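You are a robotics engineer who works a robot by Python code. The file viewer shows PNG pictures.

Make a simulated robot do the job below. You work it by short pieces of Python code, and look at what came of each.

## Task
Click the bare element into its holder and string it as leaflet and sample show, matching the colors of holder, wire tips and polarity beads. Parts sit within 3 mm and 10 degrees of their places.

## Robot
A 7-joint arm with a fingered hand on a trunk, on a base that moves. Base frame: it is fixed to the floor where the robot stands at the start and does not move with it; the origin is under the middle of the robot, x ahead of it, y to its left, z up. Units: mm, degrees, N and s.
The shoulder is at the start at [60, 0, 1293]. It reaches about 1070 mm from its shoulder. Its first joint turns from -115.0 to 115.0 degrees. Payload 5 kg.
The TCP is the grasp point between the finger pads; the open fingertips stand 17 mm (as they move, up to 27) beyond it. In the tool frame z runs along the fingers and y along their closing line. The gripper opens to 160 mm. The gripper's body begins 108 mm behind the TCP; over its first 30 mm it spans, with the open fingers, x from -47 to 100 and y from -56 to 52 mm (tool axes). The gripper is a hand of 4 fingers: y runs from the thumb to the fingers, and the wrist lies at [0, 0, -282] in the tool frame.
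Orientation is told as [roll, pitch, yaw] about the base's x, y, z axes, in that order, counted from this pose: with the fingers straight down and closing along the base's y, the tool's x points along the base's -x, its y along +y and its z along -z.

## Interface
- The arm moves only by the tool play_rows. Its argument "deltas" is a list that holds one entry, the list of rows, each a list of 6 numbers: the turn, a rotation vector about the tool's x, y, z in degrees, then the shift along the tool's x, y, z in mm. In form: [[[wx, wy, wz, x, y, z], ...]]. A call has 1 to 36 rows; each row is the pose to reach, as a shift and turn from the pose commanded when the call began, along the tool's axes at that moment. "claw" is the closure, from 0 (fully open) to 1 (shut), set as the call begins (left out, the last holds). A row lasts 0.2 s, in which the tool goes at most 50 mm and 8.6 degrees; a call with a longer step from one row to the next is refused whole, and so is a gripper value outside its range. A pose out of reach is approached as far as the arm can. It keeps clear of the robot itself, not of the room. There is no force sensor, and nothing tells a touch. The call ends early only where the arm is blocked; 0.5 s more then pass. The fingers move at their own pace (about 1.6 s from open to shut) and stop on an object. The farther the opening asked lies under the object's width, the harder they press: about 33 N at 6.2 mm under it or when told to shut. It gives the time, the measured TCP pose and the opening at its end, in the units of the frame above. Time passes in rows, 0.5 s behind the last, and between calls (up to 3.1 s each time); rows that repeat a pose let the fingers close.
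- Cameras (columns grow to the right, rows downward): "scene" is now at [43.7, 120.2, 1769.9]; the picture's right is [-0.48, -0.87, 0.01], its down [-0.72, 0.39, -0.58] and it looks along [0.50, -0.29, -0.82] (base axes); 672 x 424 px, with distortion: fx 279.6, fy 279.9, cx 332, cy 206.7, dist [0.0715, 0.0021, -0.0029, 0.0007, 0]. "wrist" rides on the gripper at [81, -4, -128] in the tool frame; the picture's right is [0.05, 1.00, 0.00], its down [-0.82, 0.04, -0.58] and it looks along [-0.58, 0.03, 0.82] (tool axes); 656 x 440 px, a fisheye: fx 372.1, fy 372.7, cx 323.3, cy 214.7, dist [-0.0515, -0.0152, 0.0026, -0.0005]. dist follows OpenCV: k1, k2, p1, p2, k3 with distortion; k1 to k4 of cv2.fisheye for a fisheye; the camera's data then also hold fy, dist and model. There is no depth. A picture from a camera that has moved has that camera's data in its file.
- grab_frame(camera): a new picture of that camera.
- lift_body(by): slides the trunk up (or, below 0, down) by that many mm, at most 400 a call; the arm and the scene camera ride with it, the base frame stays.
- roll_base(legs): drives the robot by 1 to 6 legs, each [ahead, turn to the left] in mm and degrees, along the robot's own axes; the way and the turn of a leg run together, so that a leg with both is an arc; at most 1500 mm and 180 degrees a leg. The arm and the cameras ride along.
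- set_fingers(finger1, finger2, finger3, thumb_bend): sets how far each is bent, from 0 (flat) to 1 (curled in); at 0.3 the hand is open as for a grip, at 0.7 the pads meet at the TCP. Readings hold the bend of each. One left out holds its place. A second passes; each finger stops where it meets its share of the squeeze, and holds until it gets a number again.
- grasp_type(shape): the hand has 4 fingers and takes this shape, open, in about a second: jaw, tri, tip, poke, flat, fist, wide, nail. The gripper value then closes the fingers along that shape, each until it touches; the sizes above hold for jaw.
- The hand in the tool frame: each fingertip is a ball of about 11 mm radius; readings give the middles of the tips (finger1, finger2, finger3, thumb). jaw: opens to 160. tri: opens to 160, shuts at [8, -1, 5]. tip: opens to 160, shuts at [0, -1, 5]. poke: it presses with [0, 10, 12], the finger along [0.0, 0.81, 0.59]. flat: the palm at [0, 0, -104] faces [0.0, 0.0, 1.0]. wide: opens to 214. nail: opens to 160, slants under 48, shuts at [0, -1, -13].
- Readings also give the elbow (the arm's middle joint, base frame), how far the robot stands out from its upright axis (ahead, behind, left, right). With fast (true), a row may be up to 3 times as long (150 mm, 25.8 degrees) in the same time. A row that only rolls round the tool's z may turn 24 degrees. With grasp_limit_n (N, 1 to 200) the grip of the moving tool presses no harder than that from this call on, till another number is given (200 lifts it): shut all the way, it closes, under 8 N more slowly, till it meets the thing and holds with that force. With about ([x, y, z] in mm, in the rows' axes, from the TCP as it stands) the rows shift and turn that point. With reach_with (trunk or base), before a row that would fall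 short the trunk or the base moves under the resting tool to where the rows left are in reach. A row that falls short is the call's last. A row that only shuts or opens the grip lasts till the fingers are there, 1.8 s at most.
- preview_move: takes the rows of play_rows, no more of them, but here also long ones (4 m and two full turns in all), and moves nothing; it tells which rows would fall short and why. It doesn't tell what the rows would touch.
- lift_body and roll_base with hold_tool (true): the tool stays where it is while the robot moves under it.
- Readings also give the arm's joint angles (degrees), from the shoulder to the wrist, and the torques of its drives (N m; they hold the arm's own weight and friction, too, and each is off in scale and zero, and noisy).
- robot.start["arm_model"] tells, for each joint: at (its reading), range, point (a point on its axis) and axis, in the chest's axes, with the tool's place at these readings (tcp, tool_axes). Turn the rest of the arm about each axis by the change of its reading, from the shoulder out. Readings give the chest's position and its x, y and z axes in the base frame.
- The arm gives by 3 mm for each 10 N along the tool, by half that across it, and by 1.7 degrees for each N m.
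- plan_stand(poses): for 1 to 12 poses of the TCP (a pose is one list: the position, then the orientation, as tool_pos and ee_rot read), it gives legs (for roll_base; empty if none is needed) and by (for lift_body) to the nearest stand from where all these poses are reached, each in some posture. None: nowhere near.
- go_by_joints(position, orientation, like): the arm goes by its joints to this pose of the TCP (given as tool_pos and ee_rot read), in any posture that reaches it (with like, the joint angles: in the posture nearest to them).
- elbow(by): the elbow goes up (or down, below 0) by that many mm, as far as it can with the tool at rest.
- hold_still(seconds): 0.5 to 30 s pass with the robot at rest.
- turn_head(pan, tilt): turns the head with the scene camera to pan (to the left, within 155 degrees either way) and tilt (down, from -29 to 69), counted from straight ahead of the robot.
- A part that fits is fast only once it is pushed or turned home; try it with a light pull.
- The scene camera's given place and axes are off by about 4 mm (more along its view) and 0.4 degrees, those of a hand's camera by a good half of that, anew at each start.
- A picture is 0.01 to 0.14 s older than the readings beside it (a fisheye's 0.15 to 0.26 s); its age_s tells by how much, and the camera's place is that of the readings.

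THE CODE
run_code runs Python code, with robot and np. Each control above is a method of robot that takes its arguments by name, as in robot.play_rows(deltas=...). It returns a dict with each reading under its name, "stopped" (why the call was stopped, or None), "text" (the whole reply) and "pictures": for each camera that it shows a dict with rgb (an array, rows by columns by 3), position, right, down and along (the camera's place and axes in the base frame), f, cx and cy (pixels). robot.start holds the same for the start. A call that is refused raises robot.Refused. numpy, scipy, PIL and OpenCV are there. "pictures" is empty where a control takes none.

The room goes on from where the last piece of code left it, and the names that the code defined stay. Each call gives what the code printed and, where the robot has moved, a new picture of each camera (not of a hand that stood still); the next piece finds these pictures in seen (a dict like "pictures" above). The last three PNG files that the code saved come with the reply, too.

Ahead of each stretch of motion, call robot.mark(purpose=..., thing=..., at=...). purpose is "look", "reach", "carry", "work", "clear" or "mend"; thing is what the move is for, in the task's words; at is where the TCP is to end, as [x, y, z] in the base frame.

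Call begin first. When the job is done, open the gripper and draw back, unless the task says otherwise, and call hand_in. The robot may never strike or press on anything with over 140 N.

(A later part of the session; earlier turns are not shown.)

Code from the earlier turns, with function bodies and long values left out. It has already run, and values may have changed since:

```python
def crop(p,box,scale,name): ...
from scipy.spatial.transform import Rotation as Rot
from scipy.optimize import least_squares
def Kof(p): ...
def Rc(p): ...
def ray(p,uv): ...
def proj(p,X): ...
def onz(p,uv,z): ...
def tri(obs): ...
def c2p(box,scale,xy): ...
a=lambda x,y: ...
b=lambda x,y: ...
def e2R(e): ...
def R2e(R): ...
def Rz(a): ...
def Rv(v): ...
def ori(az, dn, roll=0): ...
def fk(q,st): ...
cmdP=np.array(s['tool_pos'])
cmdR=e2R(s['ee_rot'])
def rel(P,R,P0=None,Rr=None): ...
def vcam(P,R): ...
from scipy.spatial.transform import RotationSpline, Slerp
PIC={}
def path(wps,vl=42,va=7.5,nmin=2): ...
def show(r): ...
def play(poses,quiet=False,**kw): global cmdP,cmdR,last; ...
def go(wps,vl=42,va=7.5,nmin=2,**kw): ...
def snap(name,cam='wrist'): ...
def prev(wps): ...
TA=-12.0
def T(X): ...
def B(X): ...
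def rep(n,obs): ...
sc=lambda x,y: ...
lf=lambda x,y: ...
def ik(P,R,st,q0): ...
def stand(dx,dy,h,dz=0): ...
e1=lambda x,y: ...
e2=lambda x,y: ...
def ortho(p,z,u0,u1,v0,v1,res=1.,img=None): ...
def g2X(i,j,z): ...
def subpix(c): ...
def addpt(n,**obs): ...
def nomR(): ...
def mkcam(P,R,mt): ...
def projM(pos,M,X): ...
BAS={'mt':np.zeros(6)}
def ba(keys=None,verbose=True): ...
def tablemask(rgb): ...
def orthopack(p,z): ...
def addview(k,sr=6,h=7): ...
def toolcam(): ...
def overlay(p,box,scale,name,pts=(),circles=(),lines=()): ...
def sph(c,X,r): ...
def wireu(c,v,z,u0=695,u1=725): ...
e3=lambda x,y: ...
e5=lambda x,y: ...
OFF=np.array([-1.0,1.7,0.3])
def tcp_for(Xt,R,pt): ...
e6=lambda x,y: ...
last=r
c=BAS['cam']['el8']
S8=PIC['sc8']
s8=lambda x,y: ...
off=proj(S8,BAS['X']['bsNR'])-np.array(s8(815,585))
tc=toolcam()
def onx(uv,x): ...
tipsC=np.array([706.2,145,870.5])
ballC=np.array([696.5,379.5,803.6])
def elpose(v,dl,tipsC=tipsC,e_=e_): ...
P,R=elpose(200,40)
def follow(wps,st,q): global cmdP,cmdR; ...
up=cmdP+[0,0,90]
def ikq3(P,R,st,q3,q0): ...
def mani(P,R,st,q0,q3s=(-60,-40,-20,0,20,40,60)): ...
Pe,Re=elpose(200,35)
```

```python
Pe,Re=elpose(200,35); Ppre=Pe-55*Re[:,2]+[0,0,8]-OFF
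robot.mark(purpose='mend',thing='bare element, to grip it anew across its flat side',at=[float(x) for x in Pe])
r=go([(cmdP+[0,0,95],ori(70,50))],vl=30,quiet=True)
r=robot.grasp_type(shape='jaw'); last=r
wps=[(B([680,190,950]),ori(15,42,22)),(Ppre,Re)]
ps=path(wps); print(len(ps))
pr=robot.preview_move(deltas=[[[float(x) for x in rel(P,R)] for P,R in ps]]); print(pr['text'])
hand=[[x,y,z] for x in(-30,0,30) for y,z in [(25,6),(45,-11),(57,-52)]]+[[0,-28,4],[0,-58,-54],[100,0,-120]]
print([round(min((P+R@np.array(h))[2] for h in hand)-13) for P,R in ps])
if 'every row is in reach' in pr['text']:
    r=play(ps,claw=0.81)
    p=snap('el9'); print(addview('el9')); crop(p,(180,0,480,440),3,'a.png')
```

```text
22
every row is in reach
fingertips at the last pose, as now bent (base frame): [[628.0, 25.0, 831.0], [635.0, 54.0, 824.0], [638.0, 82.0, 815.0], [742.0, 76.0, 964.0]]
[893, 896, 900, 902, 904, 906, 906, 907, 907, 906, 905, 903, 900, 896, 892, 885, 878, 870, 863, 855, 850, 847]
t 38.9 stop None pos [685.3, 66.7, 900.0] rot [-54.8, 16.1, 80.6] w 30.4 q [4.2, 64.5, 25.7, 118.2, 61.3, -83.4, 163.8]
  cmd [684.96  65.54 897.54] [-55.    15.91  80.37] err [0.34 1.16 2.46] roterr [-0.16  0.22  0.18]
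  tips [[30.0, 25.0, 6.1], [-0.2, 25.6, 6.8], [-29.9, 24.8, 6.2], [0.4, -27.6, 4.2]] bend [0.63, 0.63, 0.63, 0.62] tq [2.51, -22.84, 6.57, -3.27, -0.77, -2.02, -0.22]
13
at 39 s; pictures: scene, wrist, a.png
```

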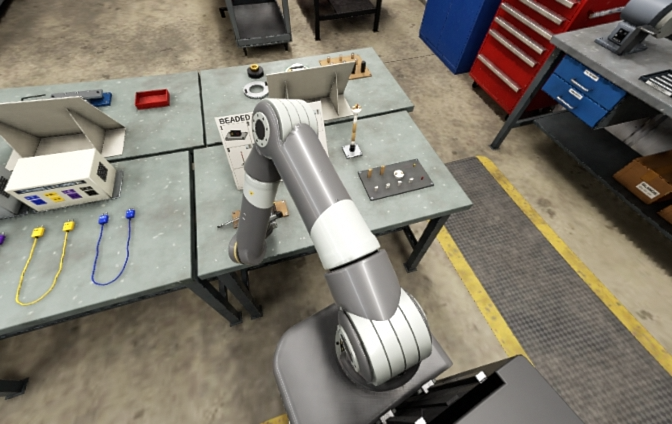

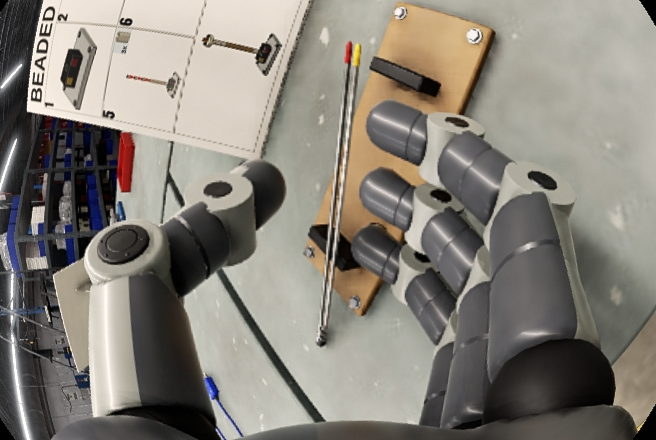

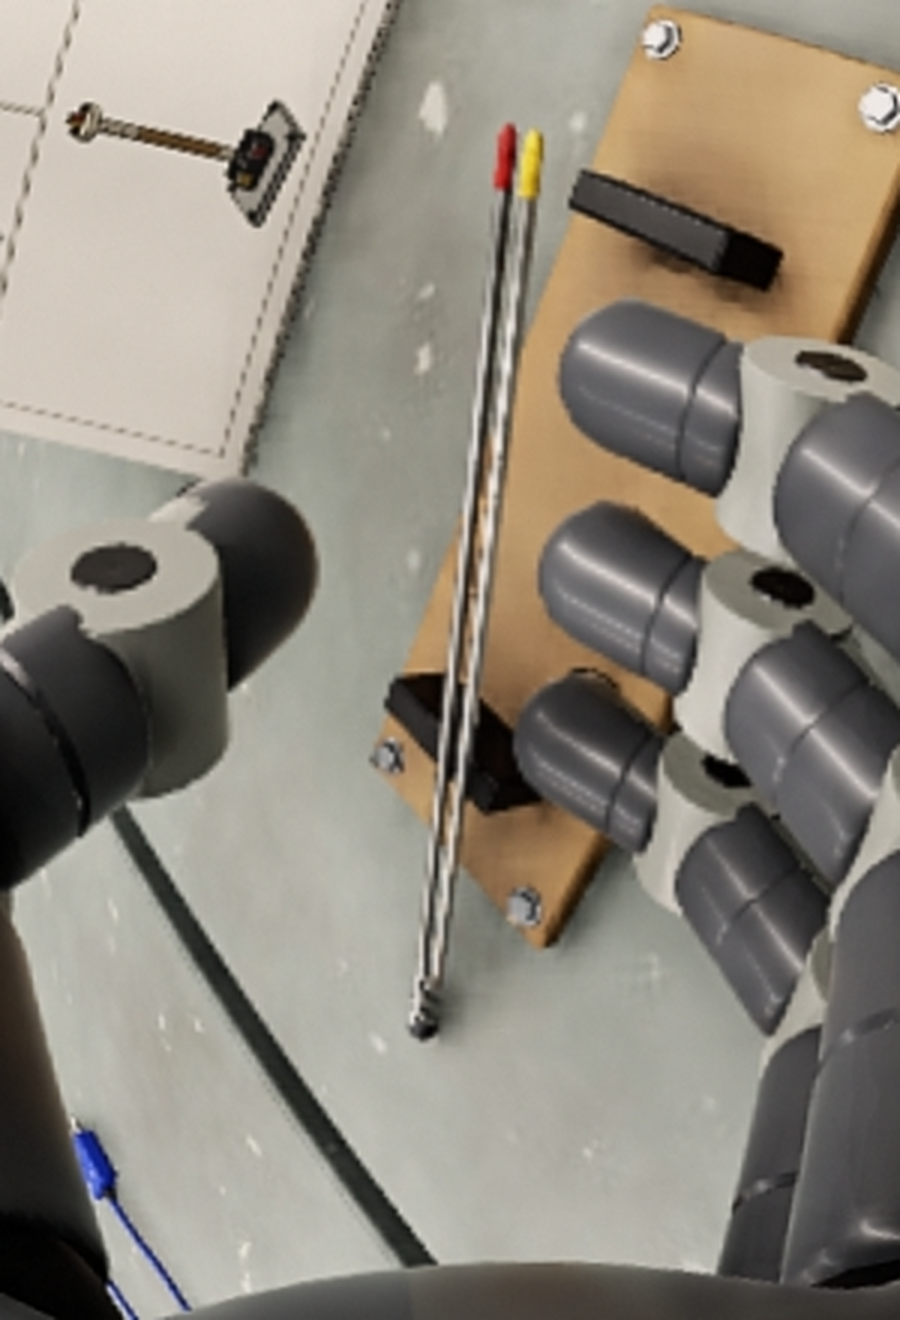

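```python
e9=lambda x,y:c2p((180,0),3,(x,y))
addpt('bsFR',el9=e9(660,39));addpt('bsNR',el9=e9(881,107));addpt('bsFL',el9=e9(388,757));addpt('bsNL',el9=e9(523,907))
addpt('yt1',el9=e9(535,129),el8=e6(350,904),el7=e6(353,899));addpt('rt1',el9=e9(509,123),el8=e6(417,897),el7=e6(426,891))
addpt('ys1',el9=e9(528,197),el8=e6(343,790),el7=e6(346,778));addpt('rs1',el9=e9(502,189),el8=e6(408,784),el7=e6(416,772))
ba()
c=BAS['cam']['el9']; print('ball',T(onz(c,e9(423,1024),803.8)))
X=BAS['X']; tipsC=T((X['ys1']+X['rs1'])/2); ballC=T(onz(c,e9(423,1024),803.8)); e_=(ballC-tipsC)/np.linalg.norm(ballC-tipsC); print(e_,np.linalg.norm(ballC-tipsC))
Pe2,Re2=elpose(200,35,tipsC,e_); print(Pe2-Pe,Rot.from_matrix(Re2@Re.T).as_rotvec(degrees=True))
```

```text
mount [ 0.92 -0.52  0.65 -0.24 -0.2  -0.01] +- [0.48 0.39 0.49 0.06 0.04 0.05] zt 799.8 +- 0.67
el2 [ 0.2  -0.07  0.57  0.04 -0.03 -0.19] n 42 med 0.08 tool-cmd [-0.31  0.8   1.14] [ 0.07  0.29 -0.02]
el1 [ 0.8  -0.45  0.01  0.04  0.01 -0.01] n 57 med 0.12 tool-cmd [-0.9   0.82  0.29] [-0.11  0.24 -0.1 ]
tray1 [-0.48  0.4   0.66  0.03 -0.04  0.01] n 28 med 0.12 tool-cmd [-0.79  2.1   0.97] [ 0.15 -0.11 -0.1 ]
sample [-0.3  -0.48  0.73  0.04  0.05 -0.04] n 32 med 0.1 tool-cmd [-2.29 -0.77  0.17] [-0.1   0.19 -0.1 ]
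leaf [-0.04  0.57 -0.33  0.07  0.03  0.08] n 20 med 0.2 tool-cmd [-1.45  1.17  0.13] [ 0.09  0.08 -0.09]
w0 [ 0.17 -0.06 -0.16 -0.    0.04  0.06] n 11 med 0.14 tool-cmd [ 0.59  0.62 -0.18] [0.06 0.06 0.05]
el3 [ 0.43  0.02 -0.49  0.08 -0.04 -0.05] n 33 med 0.11 tool-cmd [-1.06  1.82 -0.3 ] [0.36 0.02 0.08]
el4 [-0.38 -0.15 -0.99  0.05  0.03 -0.05] n 32 med 0.16 tool-cmd [-1.3   1.87 -0.68] [0.18 0.14 0.14]
el5 [-0.02  0.2  -0.27  0.01 -0.04 -0.01] n 37 med 0.12 tool-cmd [-0.02  1.92  1.16] [ 0.22  0.39 -0.06]
el6 [ 0.19  0.25 -0.39  0.03  0.06  0.02] n 21 med 0.25 tool-cmd [-1.07  1.4   1.05] [ 0.1   0.27 -0.1 ]
el7 [-0.58 -0.24  0.17 -0.1  -0.   -0.12] n 25 med 0.18 tool-cmd [-0.55  0.51  5.54] [ 0.22  0.26 -0.09]
el8 [-0.53  0.09  0.99  0.04  0.05 -0.01] n 21 med 0.18 tool-cmd [-0.2   2.33  1.12] [ 0.03  0.26 -0.17]
el9 [ 0.55 -0.09 -0.49 -0.23 -0.    0.39] n 20 med 0.21 tool-cmd [0.76 0.77 1.87] [-0.32  0.23  0.55]
ball [711.11 330.11 829.39] [0.79 1.79 1.77] 0.3
bsFL [741.76 313.91 809.37] [0.63 0.71 0.93] 0.6
bsNL [679.98 314.46 809.21] [0.51 0.69 0.88] 0.2
bsFR [740.8  112.5  808.04] [0.45 0.35 0.85] 0.6
bsNR [678.62 112.94 808.24] [0.39 0.32 0.79] 0.7
ytip0 [706.3   85.33 828.02] [0.48 0.4  1.71] 0.3
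rtip0 [713.21  85.39 828.04] [0.5  0.39 1.72] 0.0
ystart0 [706.04  97.43 830.23] [0.48 0.38 1.69] 0.0
rstart0 [713.33  97.43 829.25] [0.51 0.39 1.77] 0.3
post [688.43 157.96 827.77] [0.43 0.41 1.28] 0.6
leafTR [1004.37 -134.57 1064.59] [1.21 0.73 0.76] 0.2
ssNR [ 913.83 -299.33  814.87] [1.89 0.75 2.22] 0.3
tsFR [ 801.38 -538.09  808.87] [1.13 1.15 1.57] 0.3
yt1 [702.67 144.52 868.18] [0.43 0.34 0.77] 0.3
rt1 [709.93 144.9  867.88] [0.44 0.34 0.78] 0.2
ys1 [702.53 156.39 864.62] [0.43 0.33 0.78] 0.2
rs1 [709.63 156.75 864.61] [0.44 0.34 0.79] 0.2
ball [696.1  380.85 803.8 ]
[-0.04  0.96 -0.26] 232.5923557674534
[ 0.2  -0.12 -1.96] [ 0.74 -0.12  0.18]
at 39 s; pictures: none, as the robot has not moved
```

```python
OFF=np.array([0.3,0.9,1.6])
r=go([(Pe2-OFF,Re2)],vl=16,claw=0.86)
p=snap('el10')
r=play([(cmdP,cmdR)],claw=1.0,grasp_limit_n=12)
p=snap('el11'); crop(PIC['el10'],(220,0,440,440),3,'a.png');crop(p,(220,0,440,440),3,'b.png')
```

```text
t 41.0 stop None pos [725.6, 51.4, 856.2] rot [-55.0, 15.1, 80.7] w 22.4 q [5.5, 70.8, 23.6, 108.9, 55.0, -78.4, 161.1]
  cmd [726.84  50.16 855.94] [-55.    15.16  80.55] err [-1.24  1.24  0.26] roterr [ 0.06 -0.01  0.15]
  tips [[29.7, 22.2, 6.4], [0.1, 21.7, 6.2], [-30.1, 20.6, 6.4], [-0.1, -23.9, 4.5]] bend [0.64, 0.64, 0.65, 0.65] tq [1.44, -24.13, 6.28, -3.04, -0.76, -2.18, -0.03]
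t 42.5 stop None pos [725.6, 51.4, 856.1] rot [-55.1, 15.2, 80.6] w 1.9 q [5.5, 70.8, 23.6, 108.9, 55.1, -78.4, 161.1]
  cmd [726.84  50.16 855.94] [-55.    15.16  80.55] err [-1.24  1.24  0.16] roterr [-0.06 -0.09  0.08]
  tips [[30.5, 11.6, 5.9], [-0.9, 9.1, 6.5], [-30.3, 9.5, 5.8], [0.6, -12.4, 4.2]] bend [0.7, 0.7, 0.7, 0.69] tq [1.87, -24.06, 6.01, -3.26, -0.76, -2.08, -0.2]
at 43 s; pictures: scene, wrist, a.png, b.png
```

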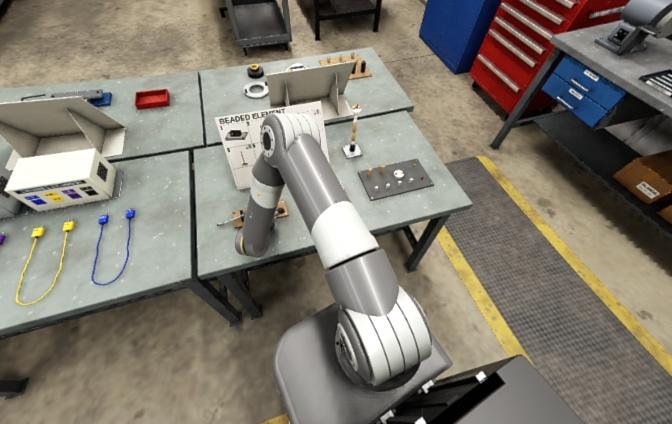

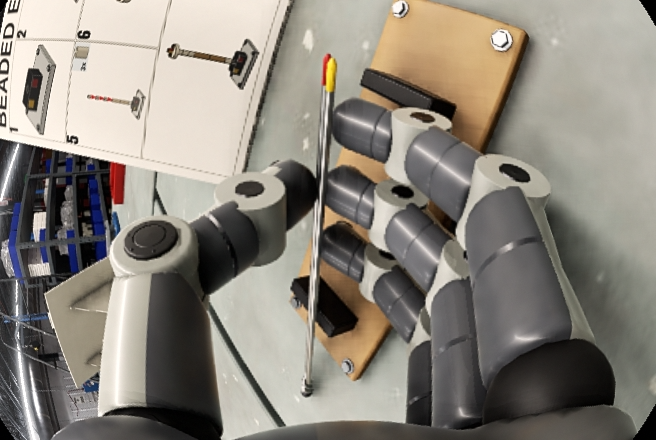

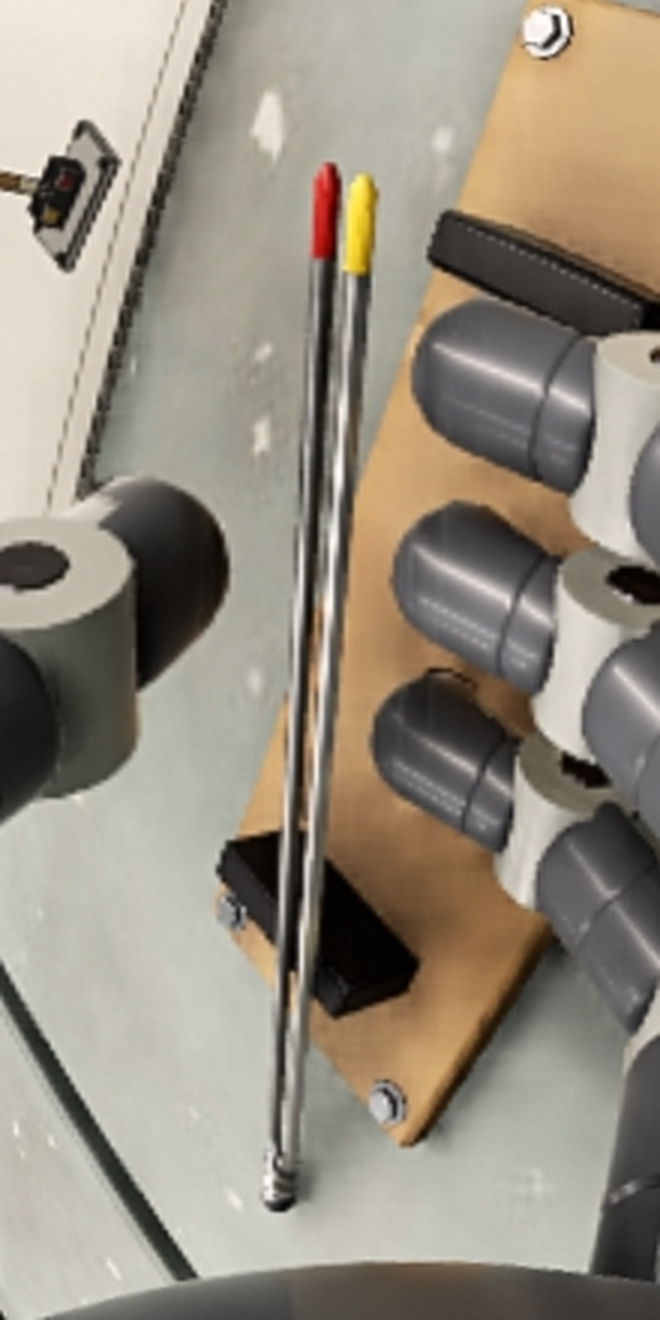

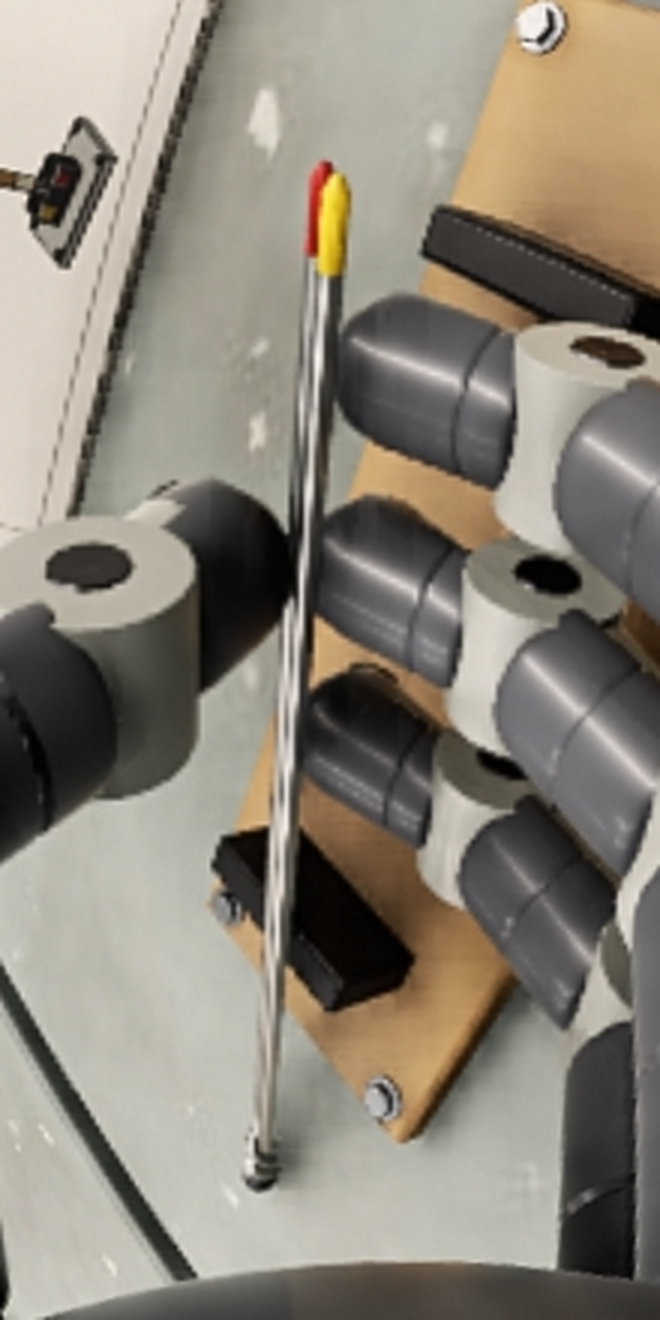

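```python
print(addview('el10'),addview('el11'))
robot.mark(purpose='carry',thing='bare element',at=[694,-249,1030])
r=go([(cmdP+[0,0,45],cmdR)],vl=12)
p=snap('el12'); crop(p,(220,0,440,440),3,'a.png'); print(addview('el12'))
```

```text
6 4
t 44.2 stop None pos [725.8, 52.9, 901.0] rot [-55.2, 15.2, 80.7] w 1.2 q [6.1, 64.5, 24.9, 113.2, 57.3, -76.8, 159.2]
  cmd [726.84  50.16 900.94] [-55.    15.16  80.55] err [-1.04  2.74  0.06] roterr [-0.07 -0.18  0.2 ]
  tips [[29.8, 9.4, 6.4], [-0.9, 9.1, 6.5], [-30.3, 9.5, 5.8], [0.0, -11.1, 3.3]] bend [0.7, 0.7, 0.7, 0.7] tq [2.23, -23.64, 6.72, -4.85, -0.81, -2.23, 0.04]
9
at 44 s; pictures: scene, wrist, a.png
```

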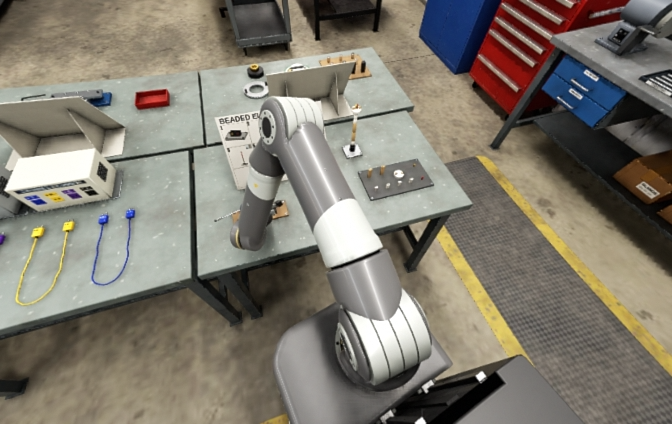

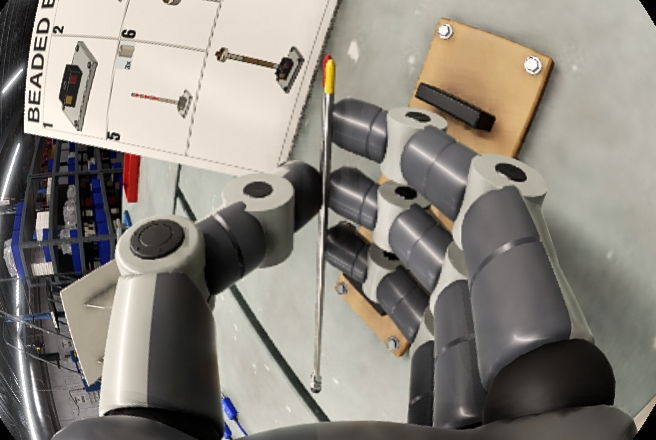

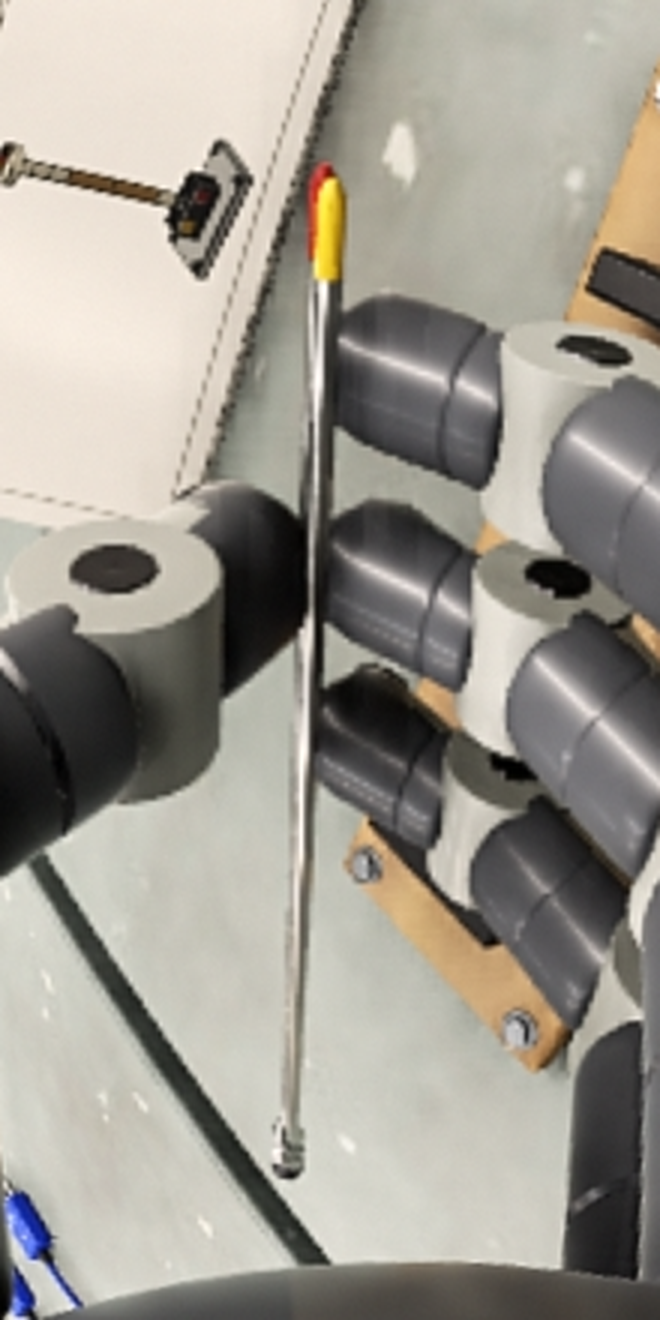

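```python
tc=toolcam(); f12=lambda x,y:c2p((220,0),3,(x,y))
def fit_el(ball,yt,rt,ys):
    # element in the tool frame: centre line through the groove, length known
    def mdl(x):
        Rr=Rv(x[3:]); C=x[:3]
        return [C+Rr@np.array(q) for q in ([-245.,0,0],[0,0,-3.5],[0,0,3.5],[-12,0,-3.5])]
    def f(x):
        Q=mdl(x); e=(proj(tc,Q)-np.array([ball,yt,rt,ys])).ravel()/0.5
        d=Rv(x[3:])@np.array([1,0,0]); g=x[:3]-d*x[0]/d[0]
        return np.r_[e,(g[2]-5.8)/1.0]
    o=least_squares(f,[57,0,5,0,0,0]); Q=mdl(o.x); print('x',o.x,'ball',Q[0],'res',o.fun.round(1)); return o.x,Q[0]
xe,ballT=fit_el(f12(289,1162),f12(332,176),f12(323,163),f12(327,281))
def leafgap(X):
    t=T(X); return np.where((t[...,1]>-150)&(t[...,1]<300)&(t[...,2]<1085),(865+(t[...,2]-800)*0.525-t[...,0])*0.885,999)
Rh=ori(-102,0)
wps=[(B([700,150,1000]),Slerp([0,1],Rot.from_matrix([cmdR,Rh]))(0.35).as_matrix()),(B([722,-30,1085]),Rh)]
ps=path(wps); print(len(ps))
for P,R in ps[::2]: print(T(P).round(),'ball',T(P+R@ballT).round(),'gap',min(leafgap(P+R@np.array(h)) for h in hand+[ballT,[0,0,-282]]).round())
pr=robot.preview_move(deltas=[[[float(x) for x in rel(P,R)] for P,R in ps]]); print(pr['text'])
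print(proj(vcam(*wps[-1]),[[693.4,-248.2,840]]))
```

```text
x [57.17 -1.05  0.63  7.03  3.26 -1.44] ball [-187.36    4.22   14.91] res [-0.  -0.1 -0.3  2.   0.   0.9  0.3 -2.9 -1.8]
15
[700. 198. 910.] ball [705. 373. 844.] gap 189.0
[699. 181. 952.] ball [717. 343. 858.] gap 206.0
[700. 157. 992.] ball [727. 295. 868.] gap 154.0
[ 702.  128. 1020.] ball [732. 237. 871.] gap 150.0
[ 705.   91. 1046.] ball [733. 167. 876.] gap 152.0
[ 711.   48. 1067.] ball [730.  89. 884.] gap 158.0
[ 718.   -1. 1081.] ball [723.   4. 893.] gap 169.0
[ 722.  -30. 1085.] ball [718. -45. 898.] gap 176.0
every row is in reach
fingertips at the last pose, as now bent (base frame): [[689.0, -182.0, 1116.0], [688.0, -182.0, 1086.0], [688.0, -182.0, 1056.0], [709.0, -184.0, 1086.0]]
[300.97 366.94]
at 44 s; pictures: scene, wrist
```

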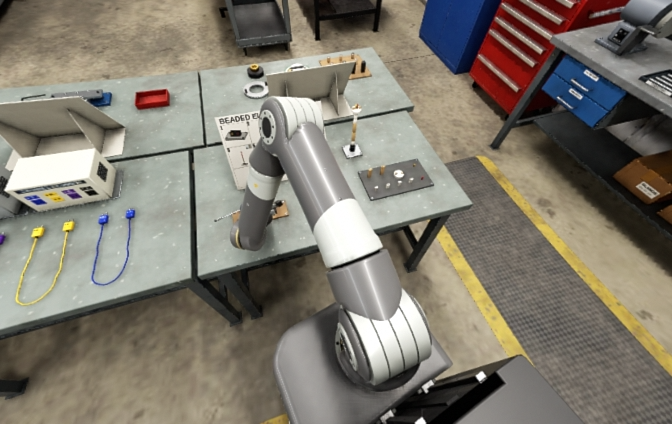

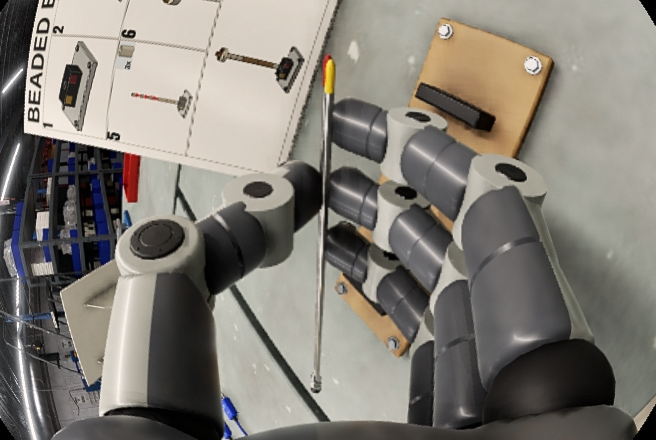

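```python
r=play(ps)
p=snap('h1'); print(addview('h1')); crop(p,(220,0,440,440),3,'a.png')
```

```text
t 48.2 stop None pos [698.8, -177.6, 1086.8] rot [-6.4, 89.8, 71.5] w 0.0 q [-7.4, 73.5, 1.6, 63.1, 152.3, -131.6, 98.1]
  cmd [ 699.99 -179.46 1085.  ] [-78.  90.   0.] err [-1.19  1.86  1.8 ] roterr [ 0.19 -0.06 -0.1 ]
  tips [[30.1, 5.4, 4.3], [-0.9, 9.1, 6.5], [-29.7, 4.4, 2.8], [0.2, -7.0, 2.4]] bend [0.72, 0.7, 0.72, 0.73] tq [2.73, -29.73, -0.44, -8.81, -1.63, -2.21, -0.15]
8
at 48 s; pictures: scene, wrist, a.png
```

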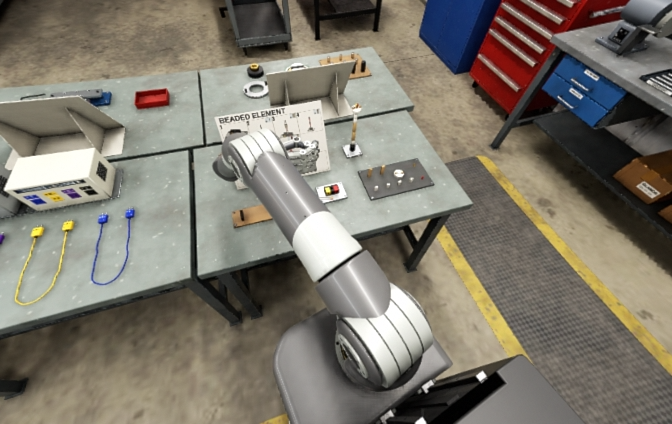

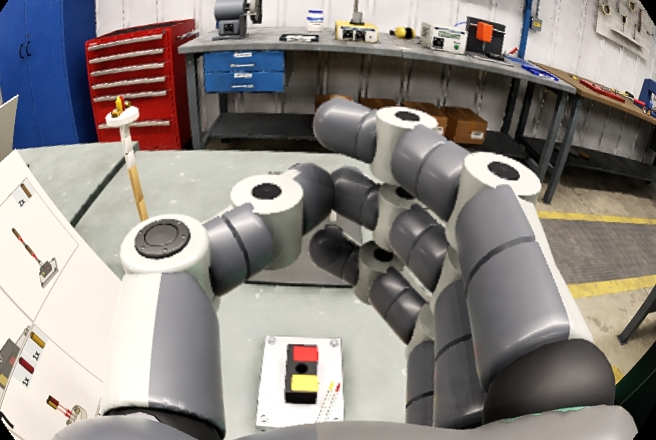

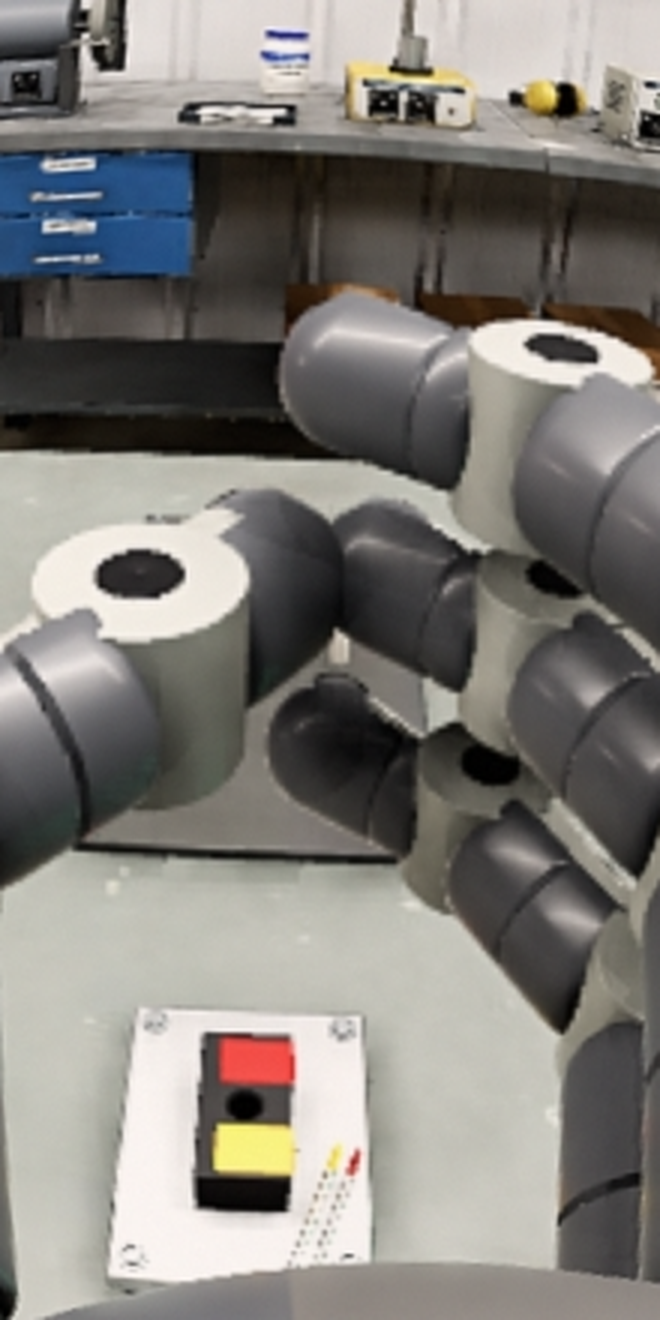

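```python
snap('sc9','scene'); crop(PIC['sc9'],(205,160,365,245),8,'a.png'); crop(PIC['h1'],(240,325,370,435),9,'b.png')
c=PIC['h1']; print(T(onz(c,f12(337,1146),810)),T(onz(c,f12(358,1151),810)),T(onz(c,f12(297,1260),810)),T(onz(c,f12(319,1260),810)))
print('hole',T(onz(c,f12(245,1105),840)))
```

```text
[696.84 -94.76 810.  ] [689.36 -92.7  810.  ] [711.01 -47.53 810.  ] [703.63 -47.67 810.  ]
hole [729.82 -93.82 840.  ]
at 48 s; pictures: a.png, b.png
```

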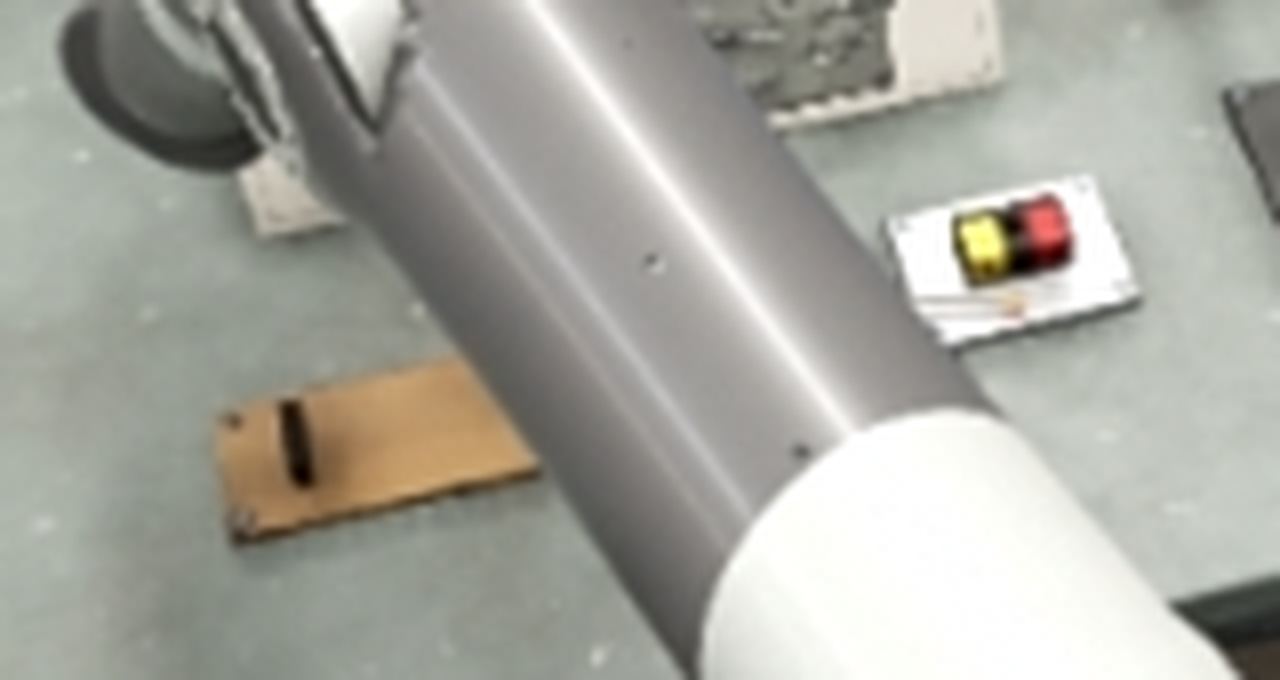

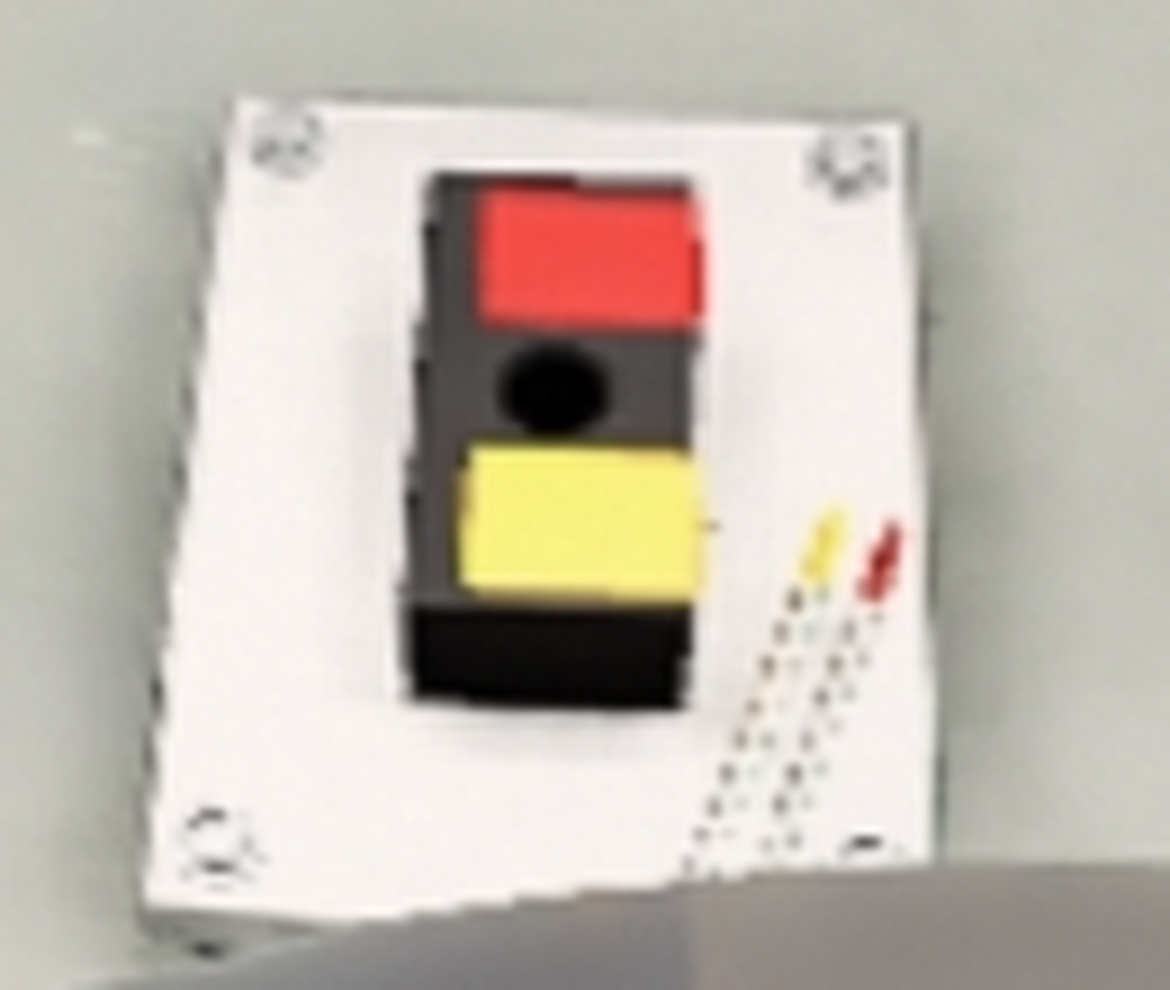

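```python
robot.mark(purpose='mend',thing='bare element, which fell on the table',at=[float(x) for x in B([739,60,815])])
r=robot.grasp_type(shape='nail'); last=r; show(r)
wps=[(B([733,40,935]),ori(-117,60))]
ps=path(wps); pr=robot.preview_move(deltas=[[[float(x) for x in rel(P,R)] for P,R in ps]]); print(pr['text'])
if 'every row is in reach' in pr['text']:
    r=play(ps,claw=0.87,grasp_limit_n=4)
    p=snap('n1'); print(addview('n1')); crop(p,(220,0,440,440),3,'a.png'); crop(p,(200,130,460,290),5,'b.png')
```

```text
t 49.1 stop None pos [699.0, -177.6, 1087.0] rot [-16.9, 89.8, 60.8] w 159.3 q [-7.4, 73.5, 1.6, 63.1, 152.2, -131.6, 98.1]
  cmd [ 699.99 -179.46 1085.  ] [-78.  90.   0.] err [-0.99  1.86  2.  ] roterr [ 0.17 -0.1  -0.3 ]
  tips [[30.4, 114.9, -6.8], [-0.1, 84.6, 9.4], [-30.0, 118.0, -10.9], [0.4, -82.5, 7.6]] bend [0.1, 0.33, 0.07, 0.32] tq [3.14, -30.19, 0.25, -8.87, -1.45, -2.38, -0.13]
every row is in reach
fingertips at the last pose, as now bent (base frame): [[612.0, -80.0, 957.0], [647.0, -78.0, 928.0], [633.0, -31.0, 929.0], [795.0, -153.0, 929.0]]
t 52.6 stop None pos [724.6, -112.3, 936.2] rot [0.4, 30.1, 63.0] w 21.3 q [16.7, 72.6, 36.1, 61.3, 147.9, -97.0, 85.0]
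  cmd [ 725.3  -113.27  935.  ] [ 0. 30. 63.] err [-0.7   0.97  1.2 ] roterr [ 0.07  0.35 -0.2 ]
  tips [[29.3, 125.7, -14.8], [-0.3, 18.0, -12.9], [-30.5, 124.7, -14.5], [0.3, -23.9, -14.8]] bend [0.01, 0.71, 0.02, 0.55] tq [3.2, -30.9, 6.53, -8.25, -0.72, -1.55, -0.06]
10
at 53 s; pictures: scene, wrist, a.png, b.png
```

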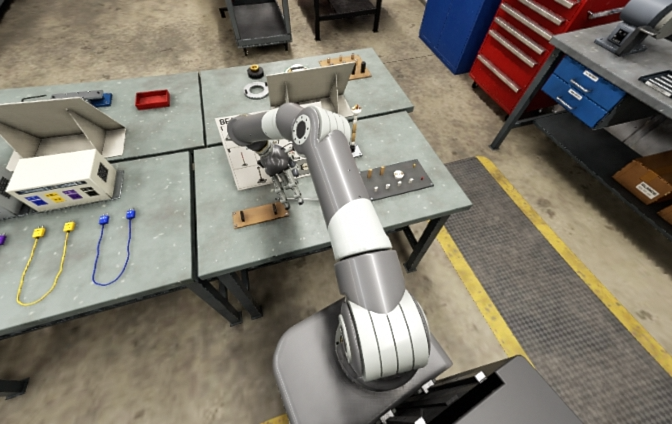

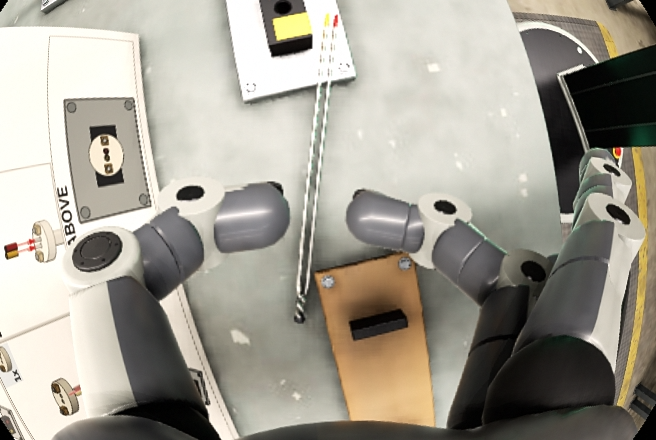

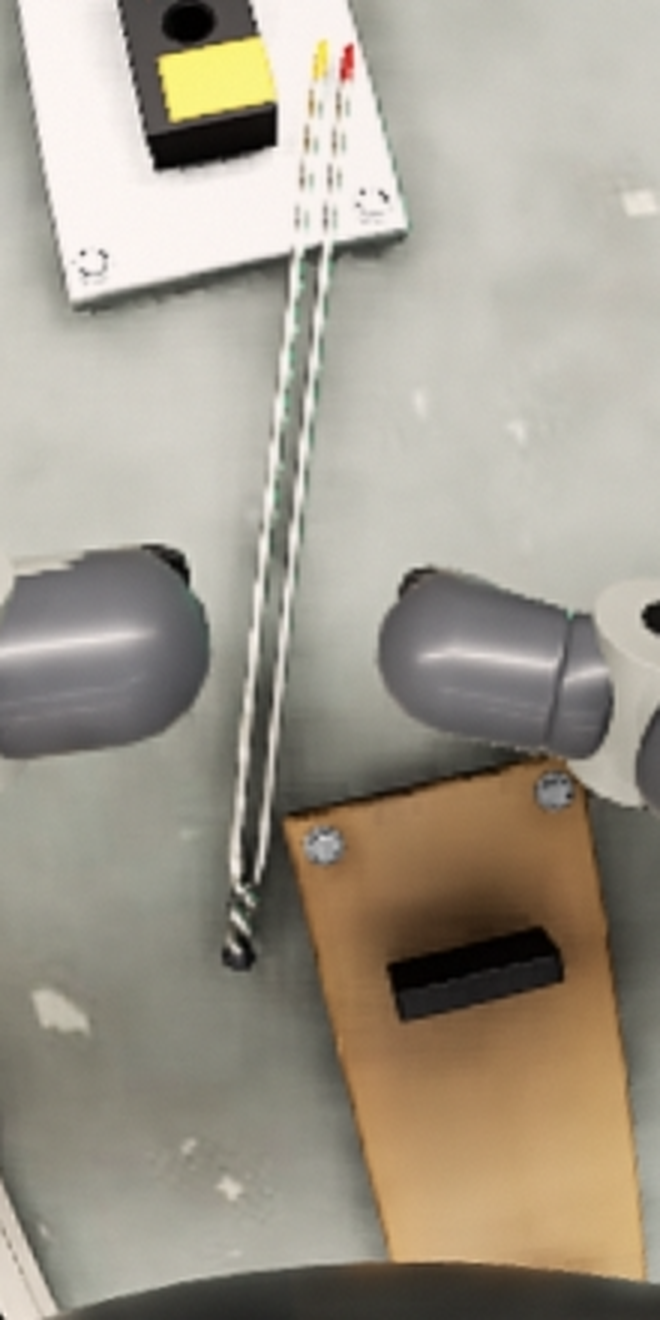

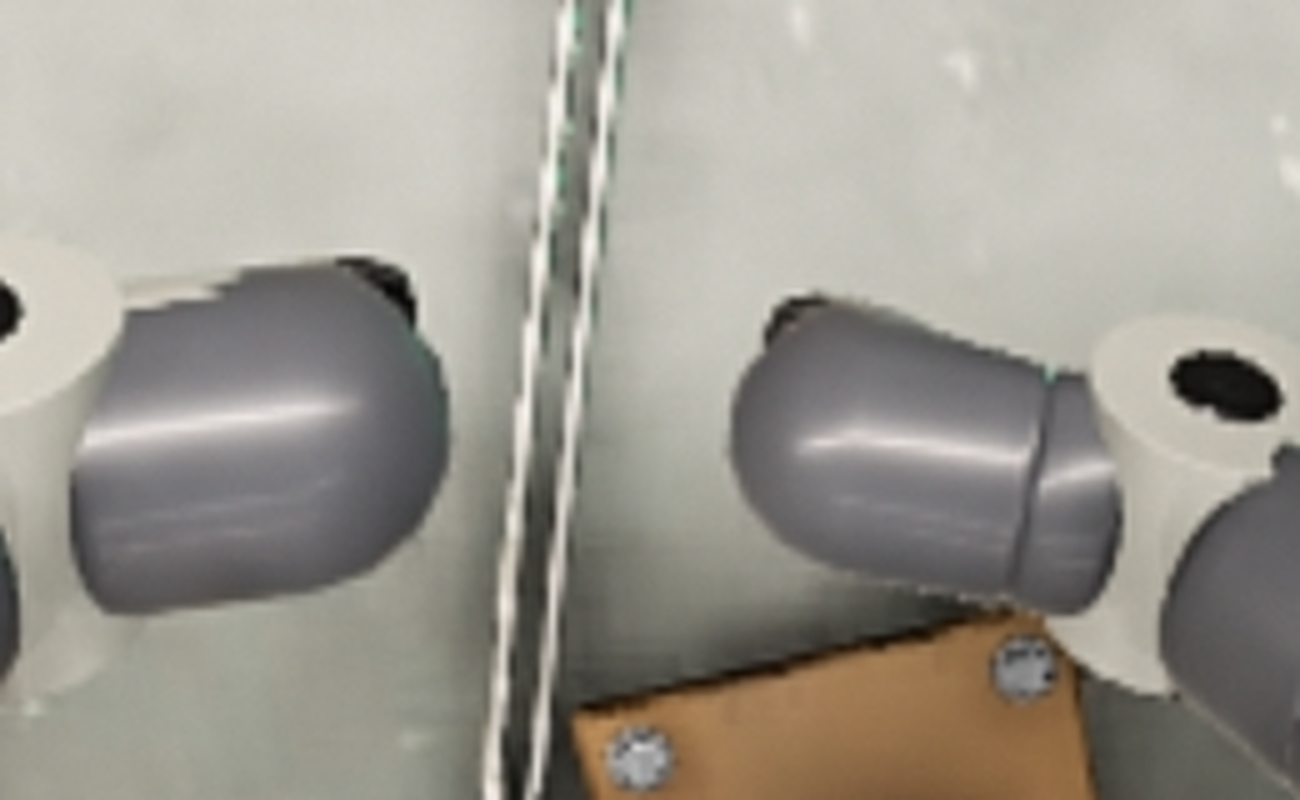

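```python
hb=lambda x,y:c2p((240,325),9,(x,y)); tr=lambda x,y:c2p((0,255),10,(x,y))
addpt('bsFR',n1=f12(323,846));addpt('bsNR',n1=f12(554,790))
addpt('hole',h1=hb(554,389),n1=f12(188,21),tray1=tr(228,413))
addpt('hsFL',h1=hb(217,840),n1=f12(92,263),tray1=tr(122,193))
addpt('hsNR',h1=hb(847,160),tray1=tr(676,843))
addpt('hsNL',n1=f12(371,201),tray1=tr(74,790))
addpt('yelFL',h1=hb(461,588),n1=f12(169,122),tray1=tr(82,322))
addpt('yelFR',h1=hb(470,446),n1=f12(158,55),tray1=tr(186,322))
addpt('yt2',h1=hb(840,507),n1=f12(323,40));addpt('rt2',h1=hb(895,522),n1=f12(350,45))
ba()
c=BAS['cam']['n1']; print('ball',T(onz(c,f12(239,954),803.8)))
for q in [(299,250),(328,245),(266,520),(293,520),(239,820),(266,820)]: print(q,T(onz(c,f12(*q),807)))
print('plate corner',T(onz(c,f12(74,303),808)),T(onz(c,f12(407,232),808)),T(onz(BAS['cam']['h1'],hb(145,903),808)))
```

```text
mount [ 1.08 -0.55  0.82 -0.26 -0.2  -0.01] +- [0.34 0.27 0.35 0.04 0.04 0.04] zt 799.32 +- 0.49
el2 [ 0.27 -0.07  0.62  0.01 -0.03 -0.16] n 44 med 0.08 tool-cmd [-0.24  0.8   1.2 ] [0.05 0.29 0.01]
el1 [ 0.6  -0.47  0.01  0.06  0.01  0.01] n 62 med 0.15 tool-cmd [-1.1  0.8  0.3] [-0.09  0.25 -0.07]
tray1 [-0.5   0.35  0.27  0.01 -0.06  0.01] n 37 med 0.14 tool-cmd [-0.81  2.06  0.58] [ 0.13 -0.13 -0.1 ]
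sample [-0.23 -0.62  0.43  0.04  0.05 -0.02] n 32 med 0.12 tool-cmd [-2.22 -0.91 -0.14] [-0.09  0.19 -0.08]
leaf [-0.04  0.72 -0.63  0.09  0.03  0.11] n 21 med 0.22 tool-cmd [-1.45  1.32 -0.17] [ 0.12  0.07 -0.05]
w0 [ 0.14 -0.22 -0.14 -0.02  0.04  0.03] n 11 med 0.15 tool-cmd [ 0.56  0.46 -0.17] [0.05 0.06 0.02]
el3 [ 0.49  0.05 -0.59  0.08 -0.04 -0.03] n 33 med 0.11 tool-cmd [-1.    1.86 -0.4 ] [0.36 0.02 0.1 ]
el4 [-0.31 -0.11 -1.14  0.05  0.03 -0.03] n 32 med 0.16 tool-cmd [-1.24  1.91 -0.83] [0.18 0.14 0.16]
el5 [-0.01  0.26 -0.17  0.02 -0.05  0.01] n 37 med 0.12 tool-cmd [-0.    1.98  1.26] [ 0.23  0.38 -0.04]
el6 [ 0.21  0.32 -0.39  0.03  0.06  0.03] n 21 med 0.24 tool-cmd [-1.05  1.46  1.05] [ 0.1   0.27 -0.09]
el7 [-0.55 -0.17  0.1  -0.1  -0.01 -0.1 ] n 25 med 0.19 tool-cmd [-0.51  0.57  5.46] [ 0.23  0.25 -0.08]
el8 [-0.5   0.16  0.93  0.04  0.05  0.  ] n 21 med 0.17 tool-cmd [-0.17  2.41  1.06] [ 0.03  0.25 -0.15]
el9 [ 0.34  0.38 -0.52 -0.22 -0.02  0.4 ] n 20 med 0.26 tool-cmd [0.55 1.24 1.84] [-0.32  0.21  0.57]
el10 [ 1.21 -1.65  1.06 -0.01  0.04  0.05] n 7 med 0.14 tool-cmd [ 0.57 -0.09  1.37] [ 0.02 -0.02  0.23]
el11 [ 0.26  0.23 -0.02  0.    0.02 -0.  ] n 4 med 0.16 tool-cmd [-0.29  1.69  0.2 ] [-0.03 -0.08  0.14]
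el12 [-0.85 -0.18 -0.02  0.03  0.04 -0.11] n 9 med 0.38 tool-cmd [-1.42  2.62 -0.17] [-0.04 -0.1   0.05]
h1 [-0.84  0.41  0.29  0.02  0.01 -0.08] n 15 med 0.22 tool-cmd [-1.44  2.93  1.79] [ 0.23 -0.03 -0.24]
n1 [ 0.3   0.62 -0.09  0.01 -0.01 -0.03] n 19 med 0.17 tool-cmd [0.21 1.83 1.26] [ 0.04  0.31 -0.22]
ball [711.19 330.62 829.1 ] [0.7  1.77 1.72] 0.3
bsFL [741.92 314.53 808.91] [0.49 0.64 0.82] 0.5
bsNL [680.01 315.06 808.76] [0.37 0.62 0.75] 0.2
bsFR [740.93 112.73 807.7 ] [0.31 0.24 0.67] 0.6
bsNR [678.65 113.1  807.72] [0.27 0.23 0.63] 0.7
ytip0 [706.44  85.48 827.52] [0.39 0.33 1.65] 0.3
rtip0 [713.38  85.53 827.52] [0.41 0.32 1.66] 0.0
ystart0 [706.18  97.61 829.71] [0.39 0.31 1.63] 0.0
rstart0 [713.5   97.61 828.71] [0.42 0.32 1.72] 0.3
post [688.5  158.25 827.4 ] [0.32 0.34 1.2 ] 0.6
leafTR [1004.87 -134.6  1064.38] [1.09 0.61 0.63] 0.2
ssNR [ 914.32 -299.53  814.4 ] [1.85 0.67 2.18] 0.3
tsFR [ 801.74 -538.43  808.42] [1.06 1.11 1.52] 0.3
yt1 [702.73 144.79 867.88] [0.31 0.26 0.64] 0.3
rt1 [710.   145.16 867.57] [0.32 0.26 0.65] 0.2
ys1 [702.59 156.68 864.31] [0.31 0.25 0.64] 0.2
rs1 [709.7  157.03 864.3 ] [0.32 0.25 0.66] 0.2
hole [728.45 -97.   836.44] [0.4  0.5  0.77] 0.1
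hsFL [765.   -46.29 811.48] [0.42 0.48 0.94] 0.3
hsNR [ 692.17 -148.05  811.67] [0.51 0.61 0.85] 0.0
hsNL [692.63 -46.34 811.71] [0.44 0.48 0.91] 0.2
yelFL [738.13 -69.45 837.48] [0.39 0.48 0.82] 0.2
yelFR [737.58 -88.57 837.26] [0.41 0.52 0.81] 0.5
yt2 [694.5  -93.68 815.41] [1.82 3.52 7.66] 0.2
rt2 [688.86 -88.19 821.33] [1.78 3.07 6.9 ] 0.0
ball [769.63 138.74 803.8 ]
(299, 250) [713.03 -38.16 807.  ]
(328, 245) [705.47 -37.94 807.  ]
(266, 520) [736.42  28.2  807.  ]
(293, 520) [729.84  29.7  807.  ]
(239, 820) [760.43 101.28 807.  ]
(266, 820) [753.64 102.83 807.  ]
plate corner [772.11 -37.81 808.  ] [684.81 -37.19 808.  ] [772.95 -38.87 808.  ]
at 53 s; pictures: none, as the robot has not moved
```

```python
OFF=np.array([-0.3,1.8,0.8])
Rn=ori(-120.85,88.5); Cn=np.array([739,48.8,800.3])
Pn=B(Cn)-Rn@np.array([0,-1.6,0])-OFF
r=go([(Pn+[0,0,18],Rn)],vl=30)
p=snap('n2'); print(addview('n2')); crop(p,(220,0,440,440),3,'a.png')
```

```text
t 54.3 stop None pos [729.7, -106.4, 818.3] rot [0.3, 1.5, 59.2] w 21.0 q [34.1, 79.4, 44.7, 71.1, 135.4, -62.3, 70.9]
  cmd [ 731.92 -106.89  817.5 ] [ 0.    1.5  59.15] err [-2.22  0.49  0.8 ] roterr [0.15 0.26 0.04]
  tips [[29.4, 123.6, -13.8], [-0.7, 20.2, -12.1], [-30.4, 125.2, -14.8], [0.4, -23.7, -13.8]] bend [0.02, 0.7, 0.01, 0.55] tq [3.25, -28.56, 10.45, -5.63, -0.16, -0.64, -0.01]
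12
at 54 s; pictures: scene, wrist, a.png
```

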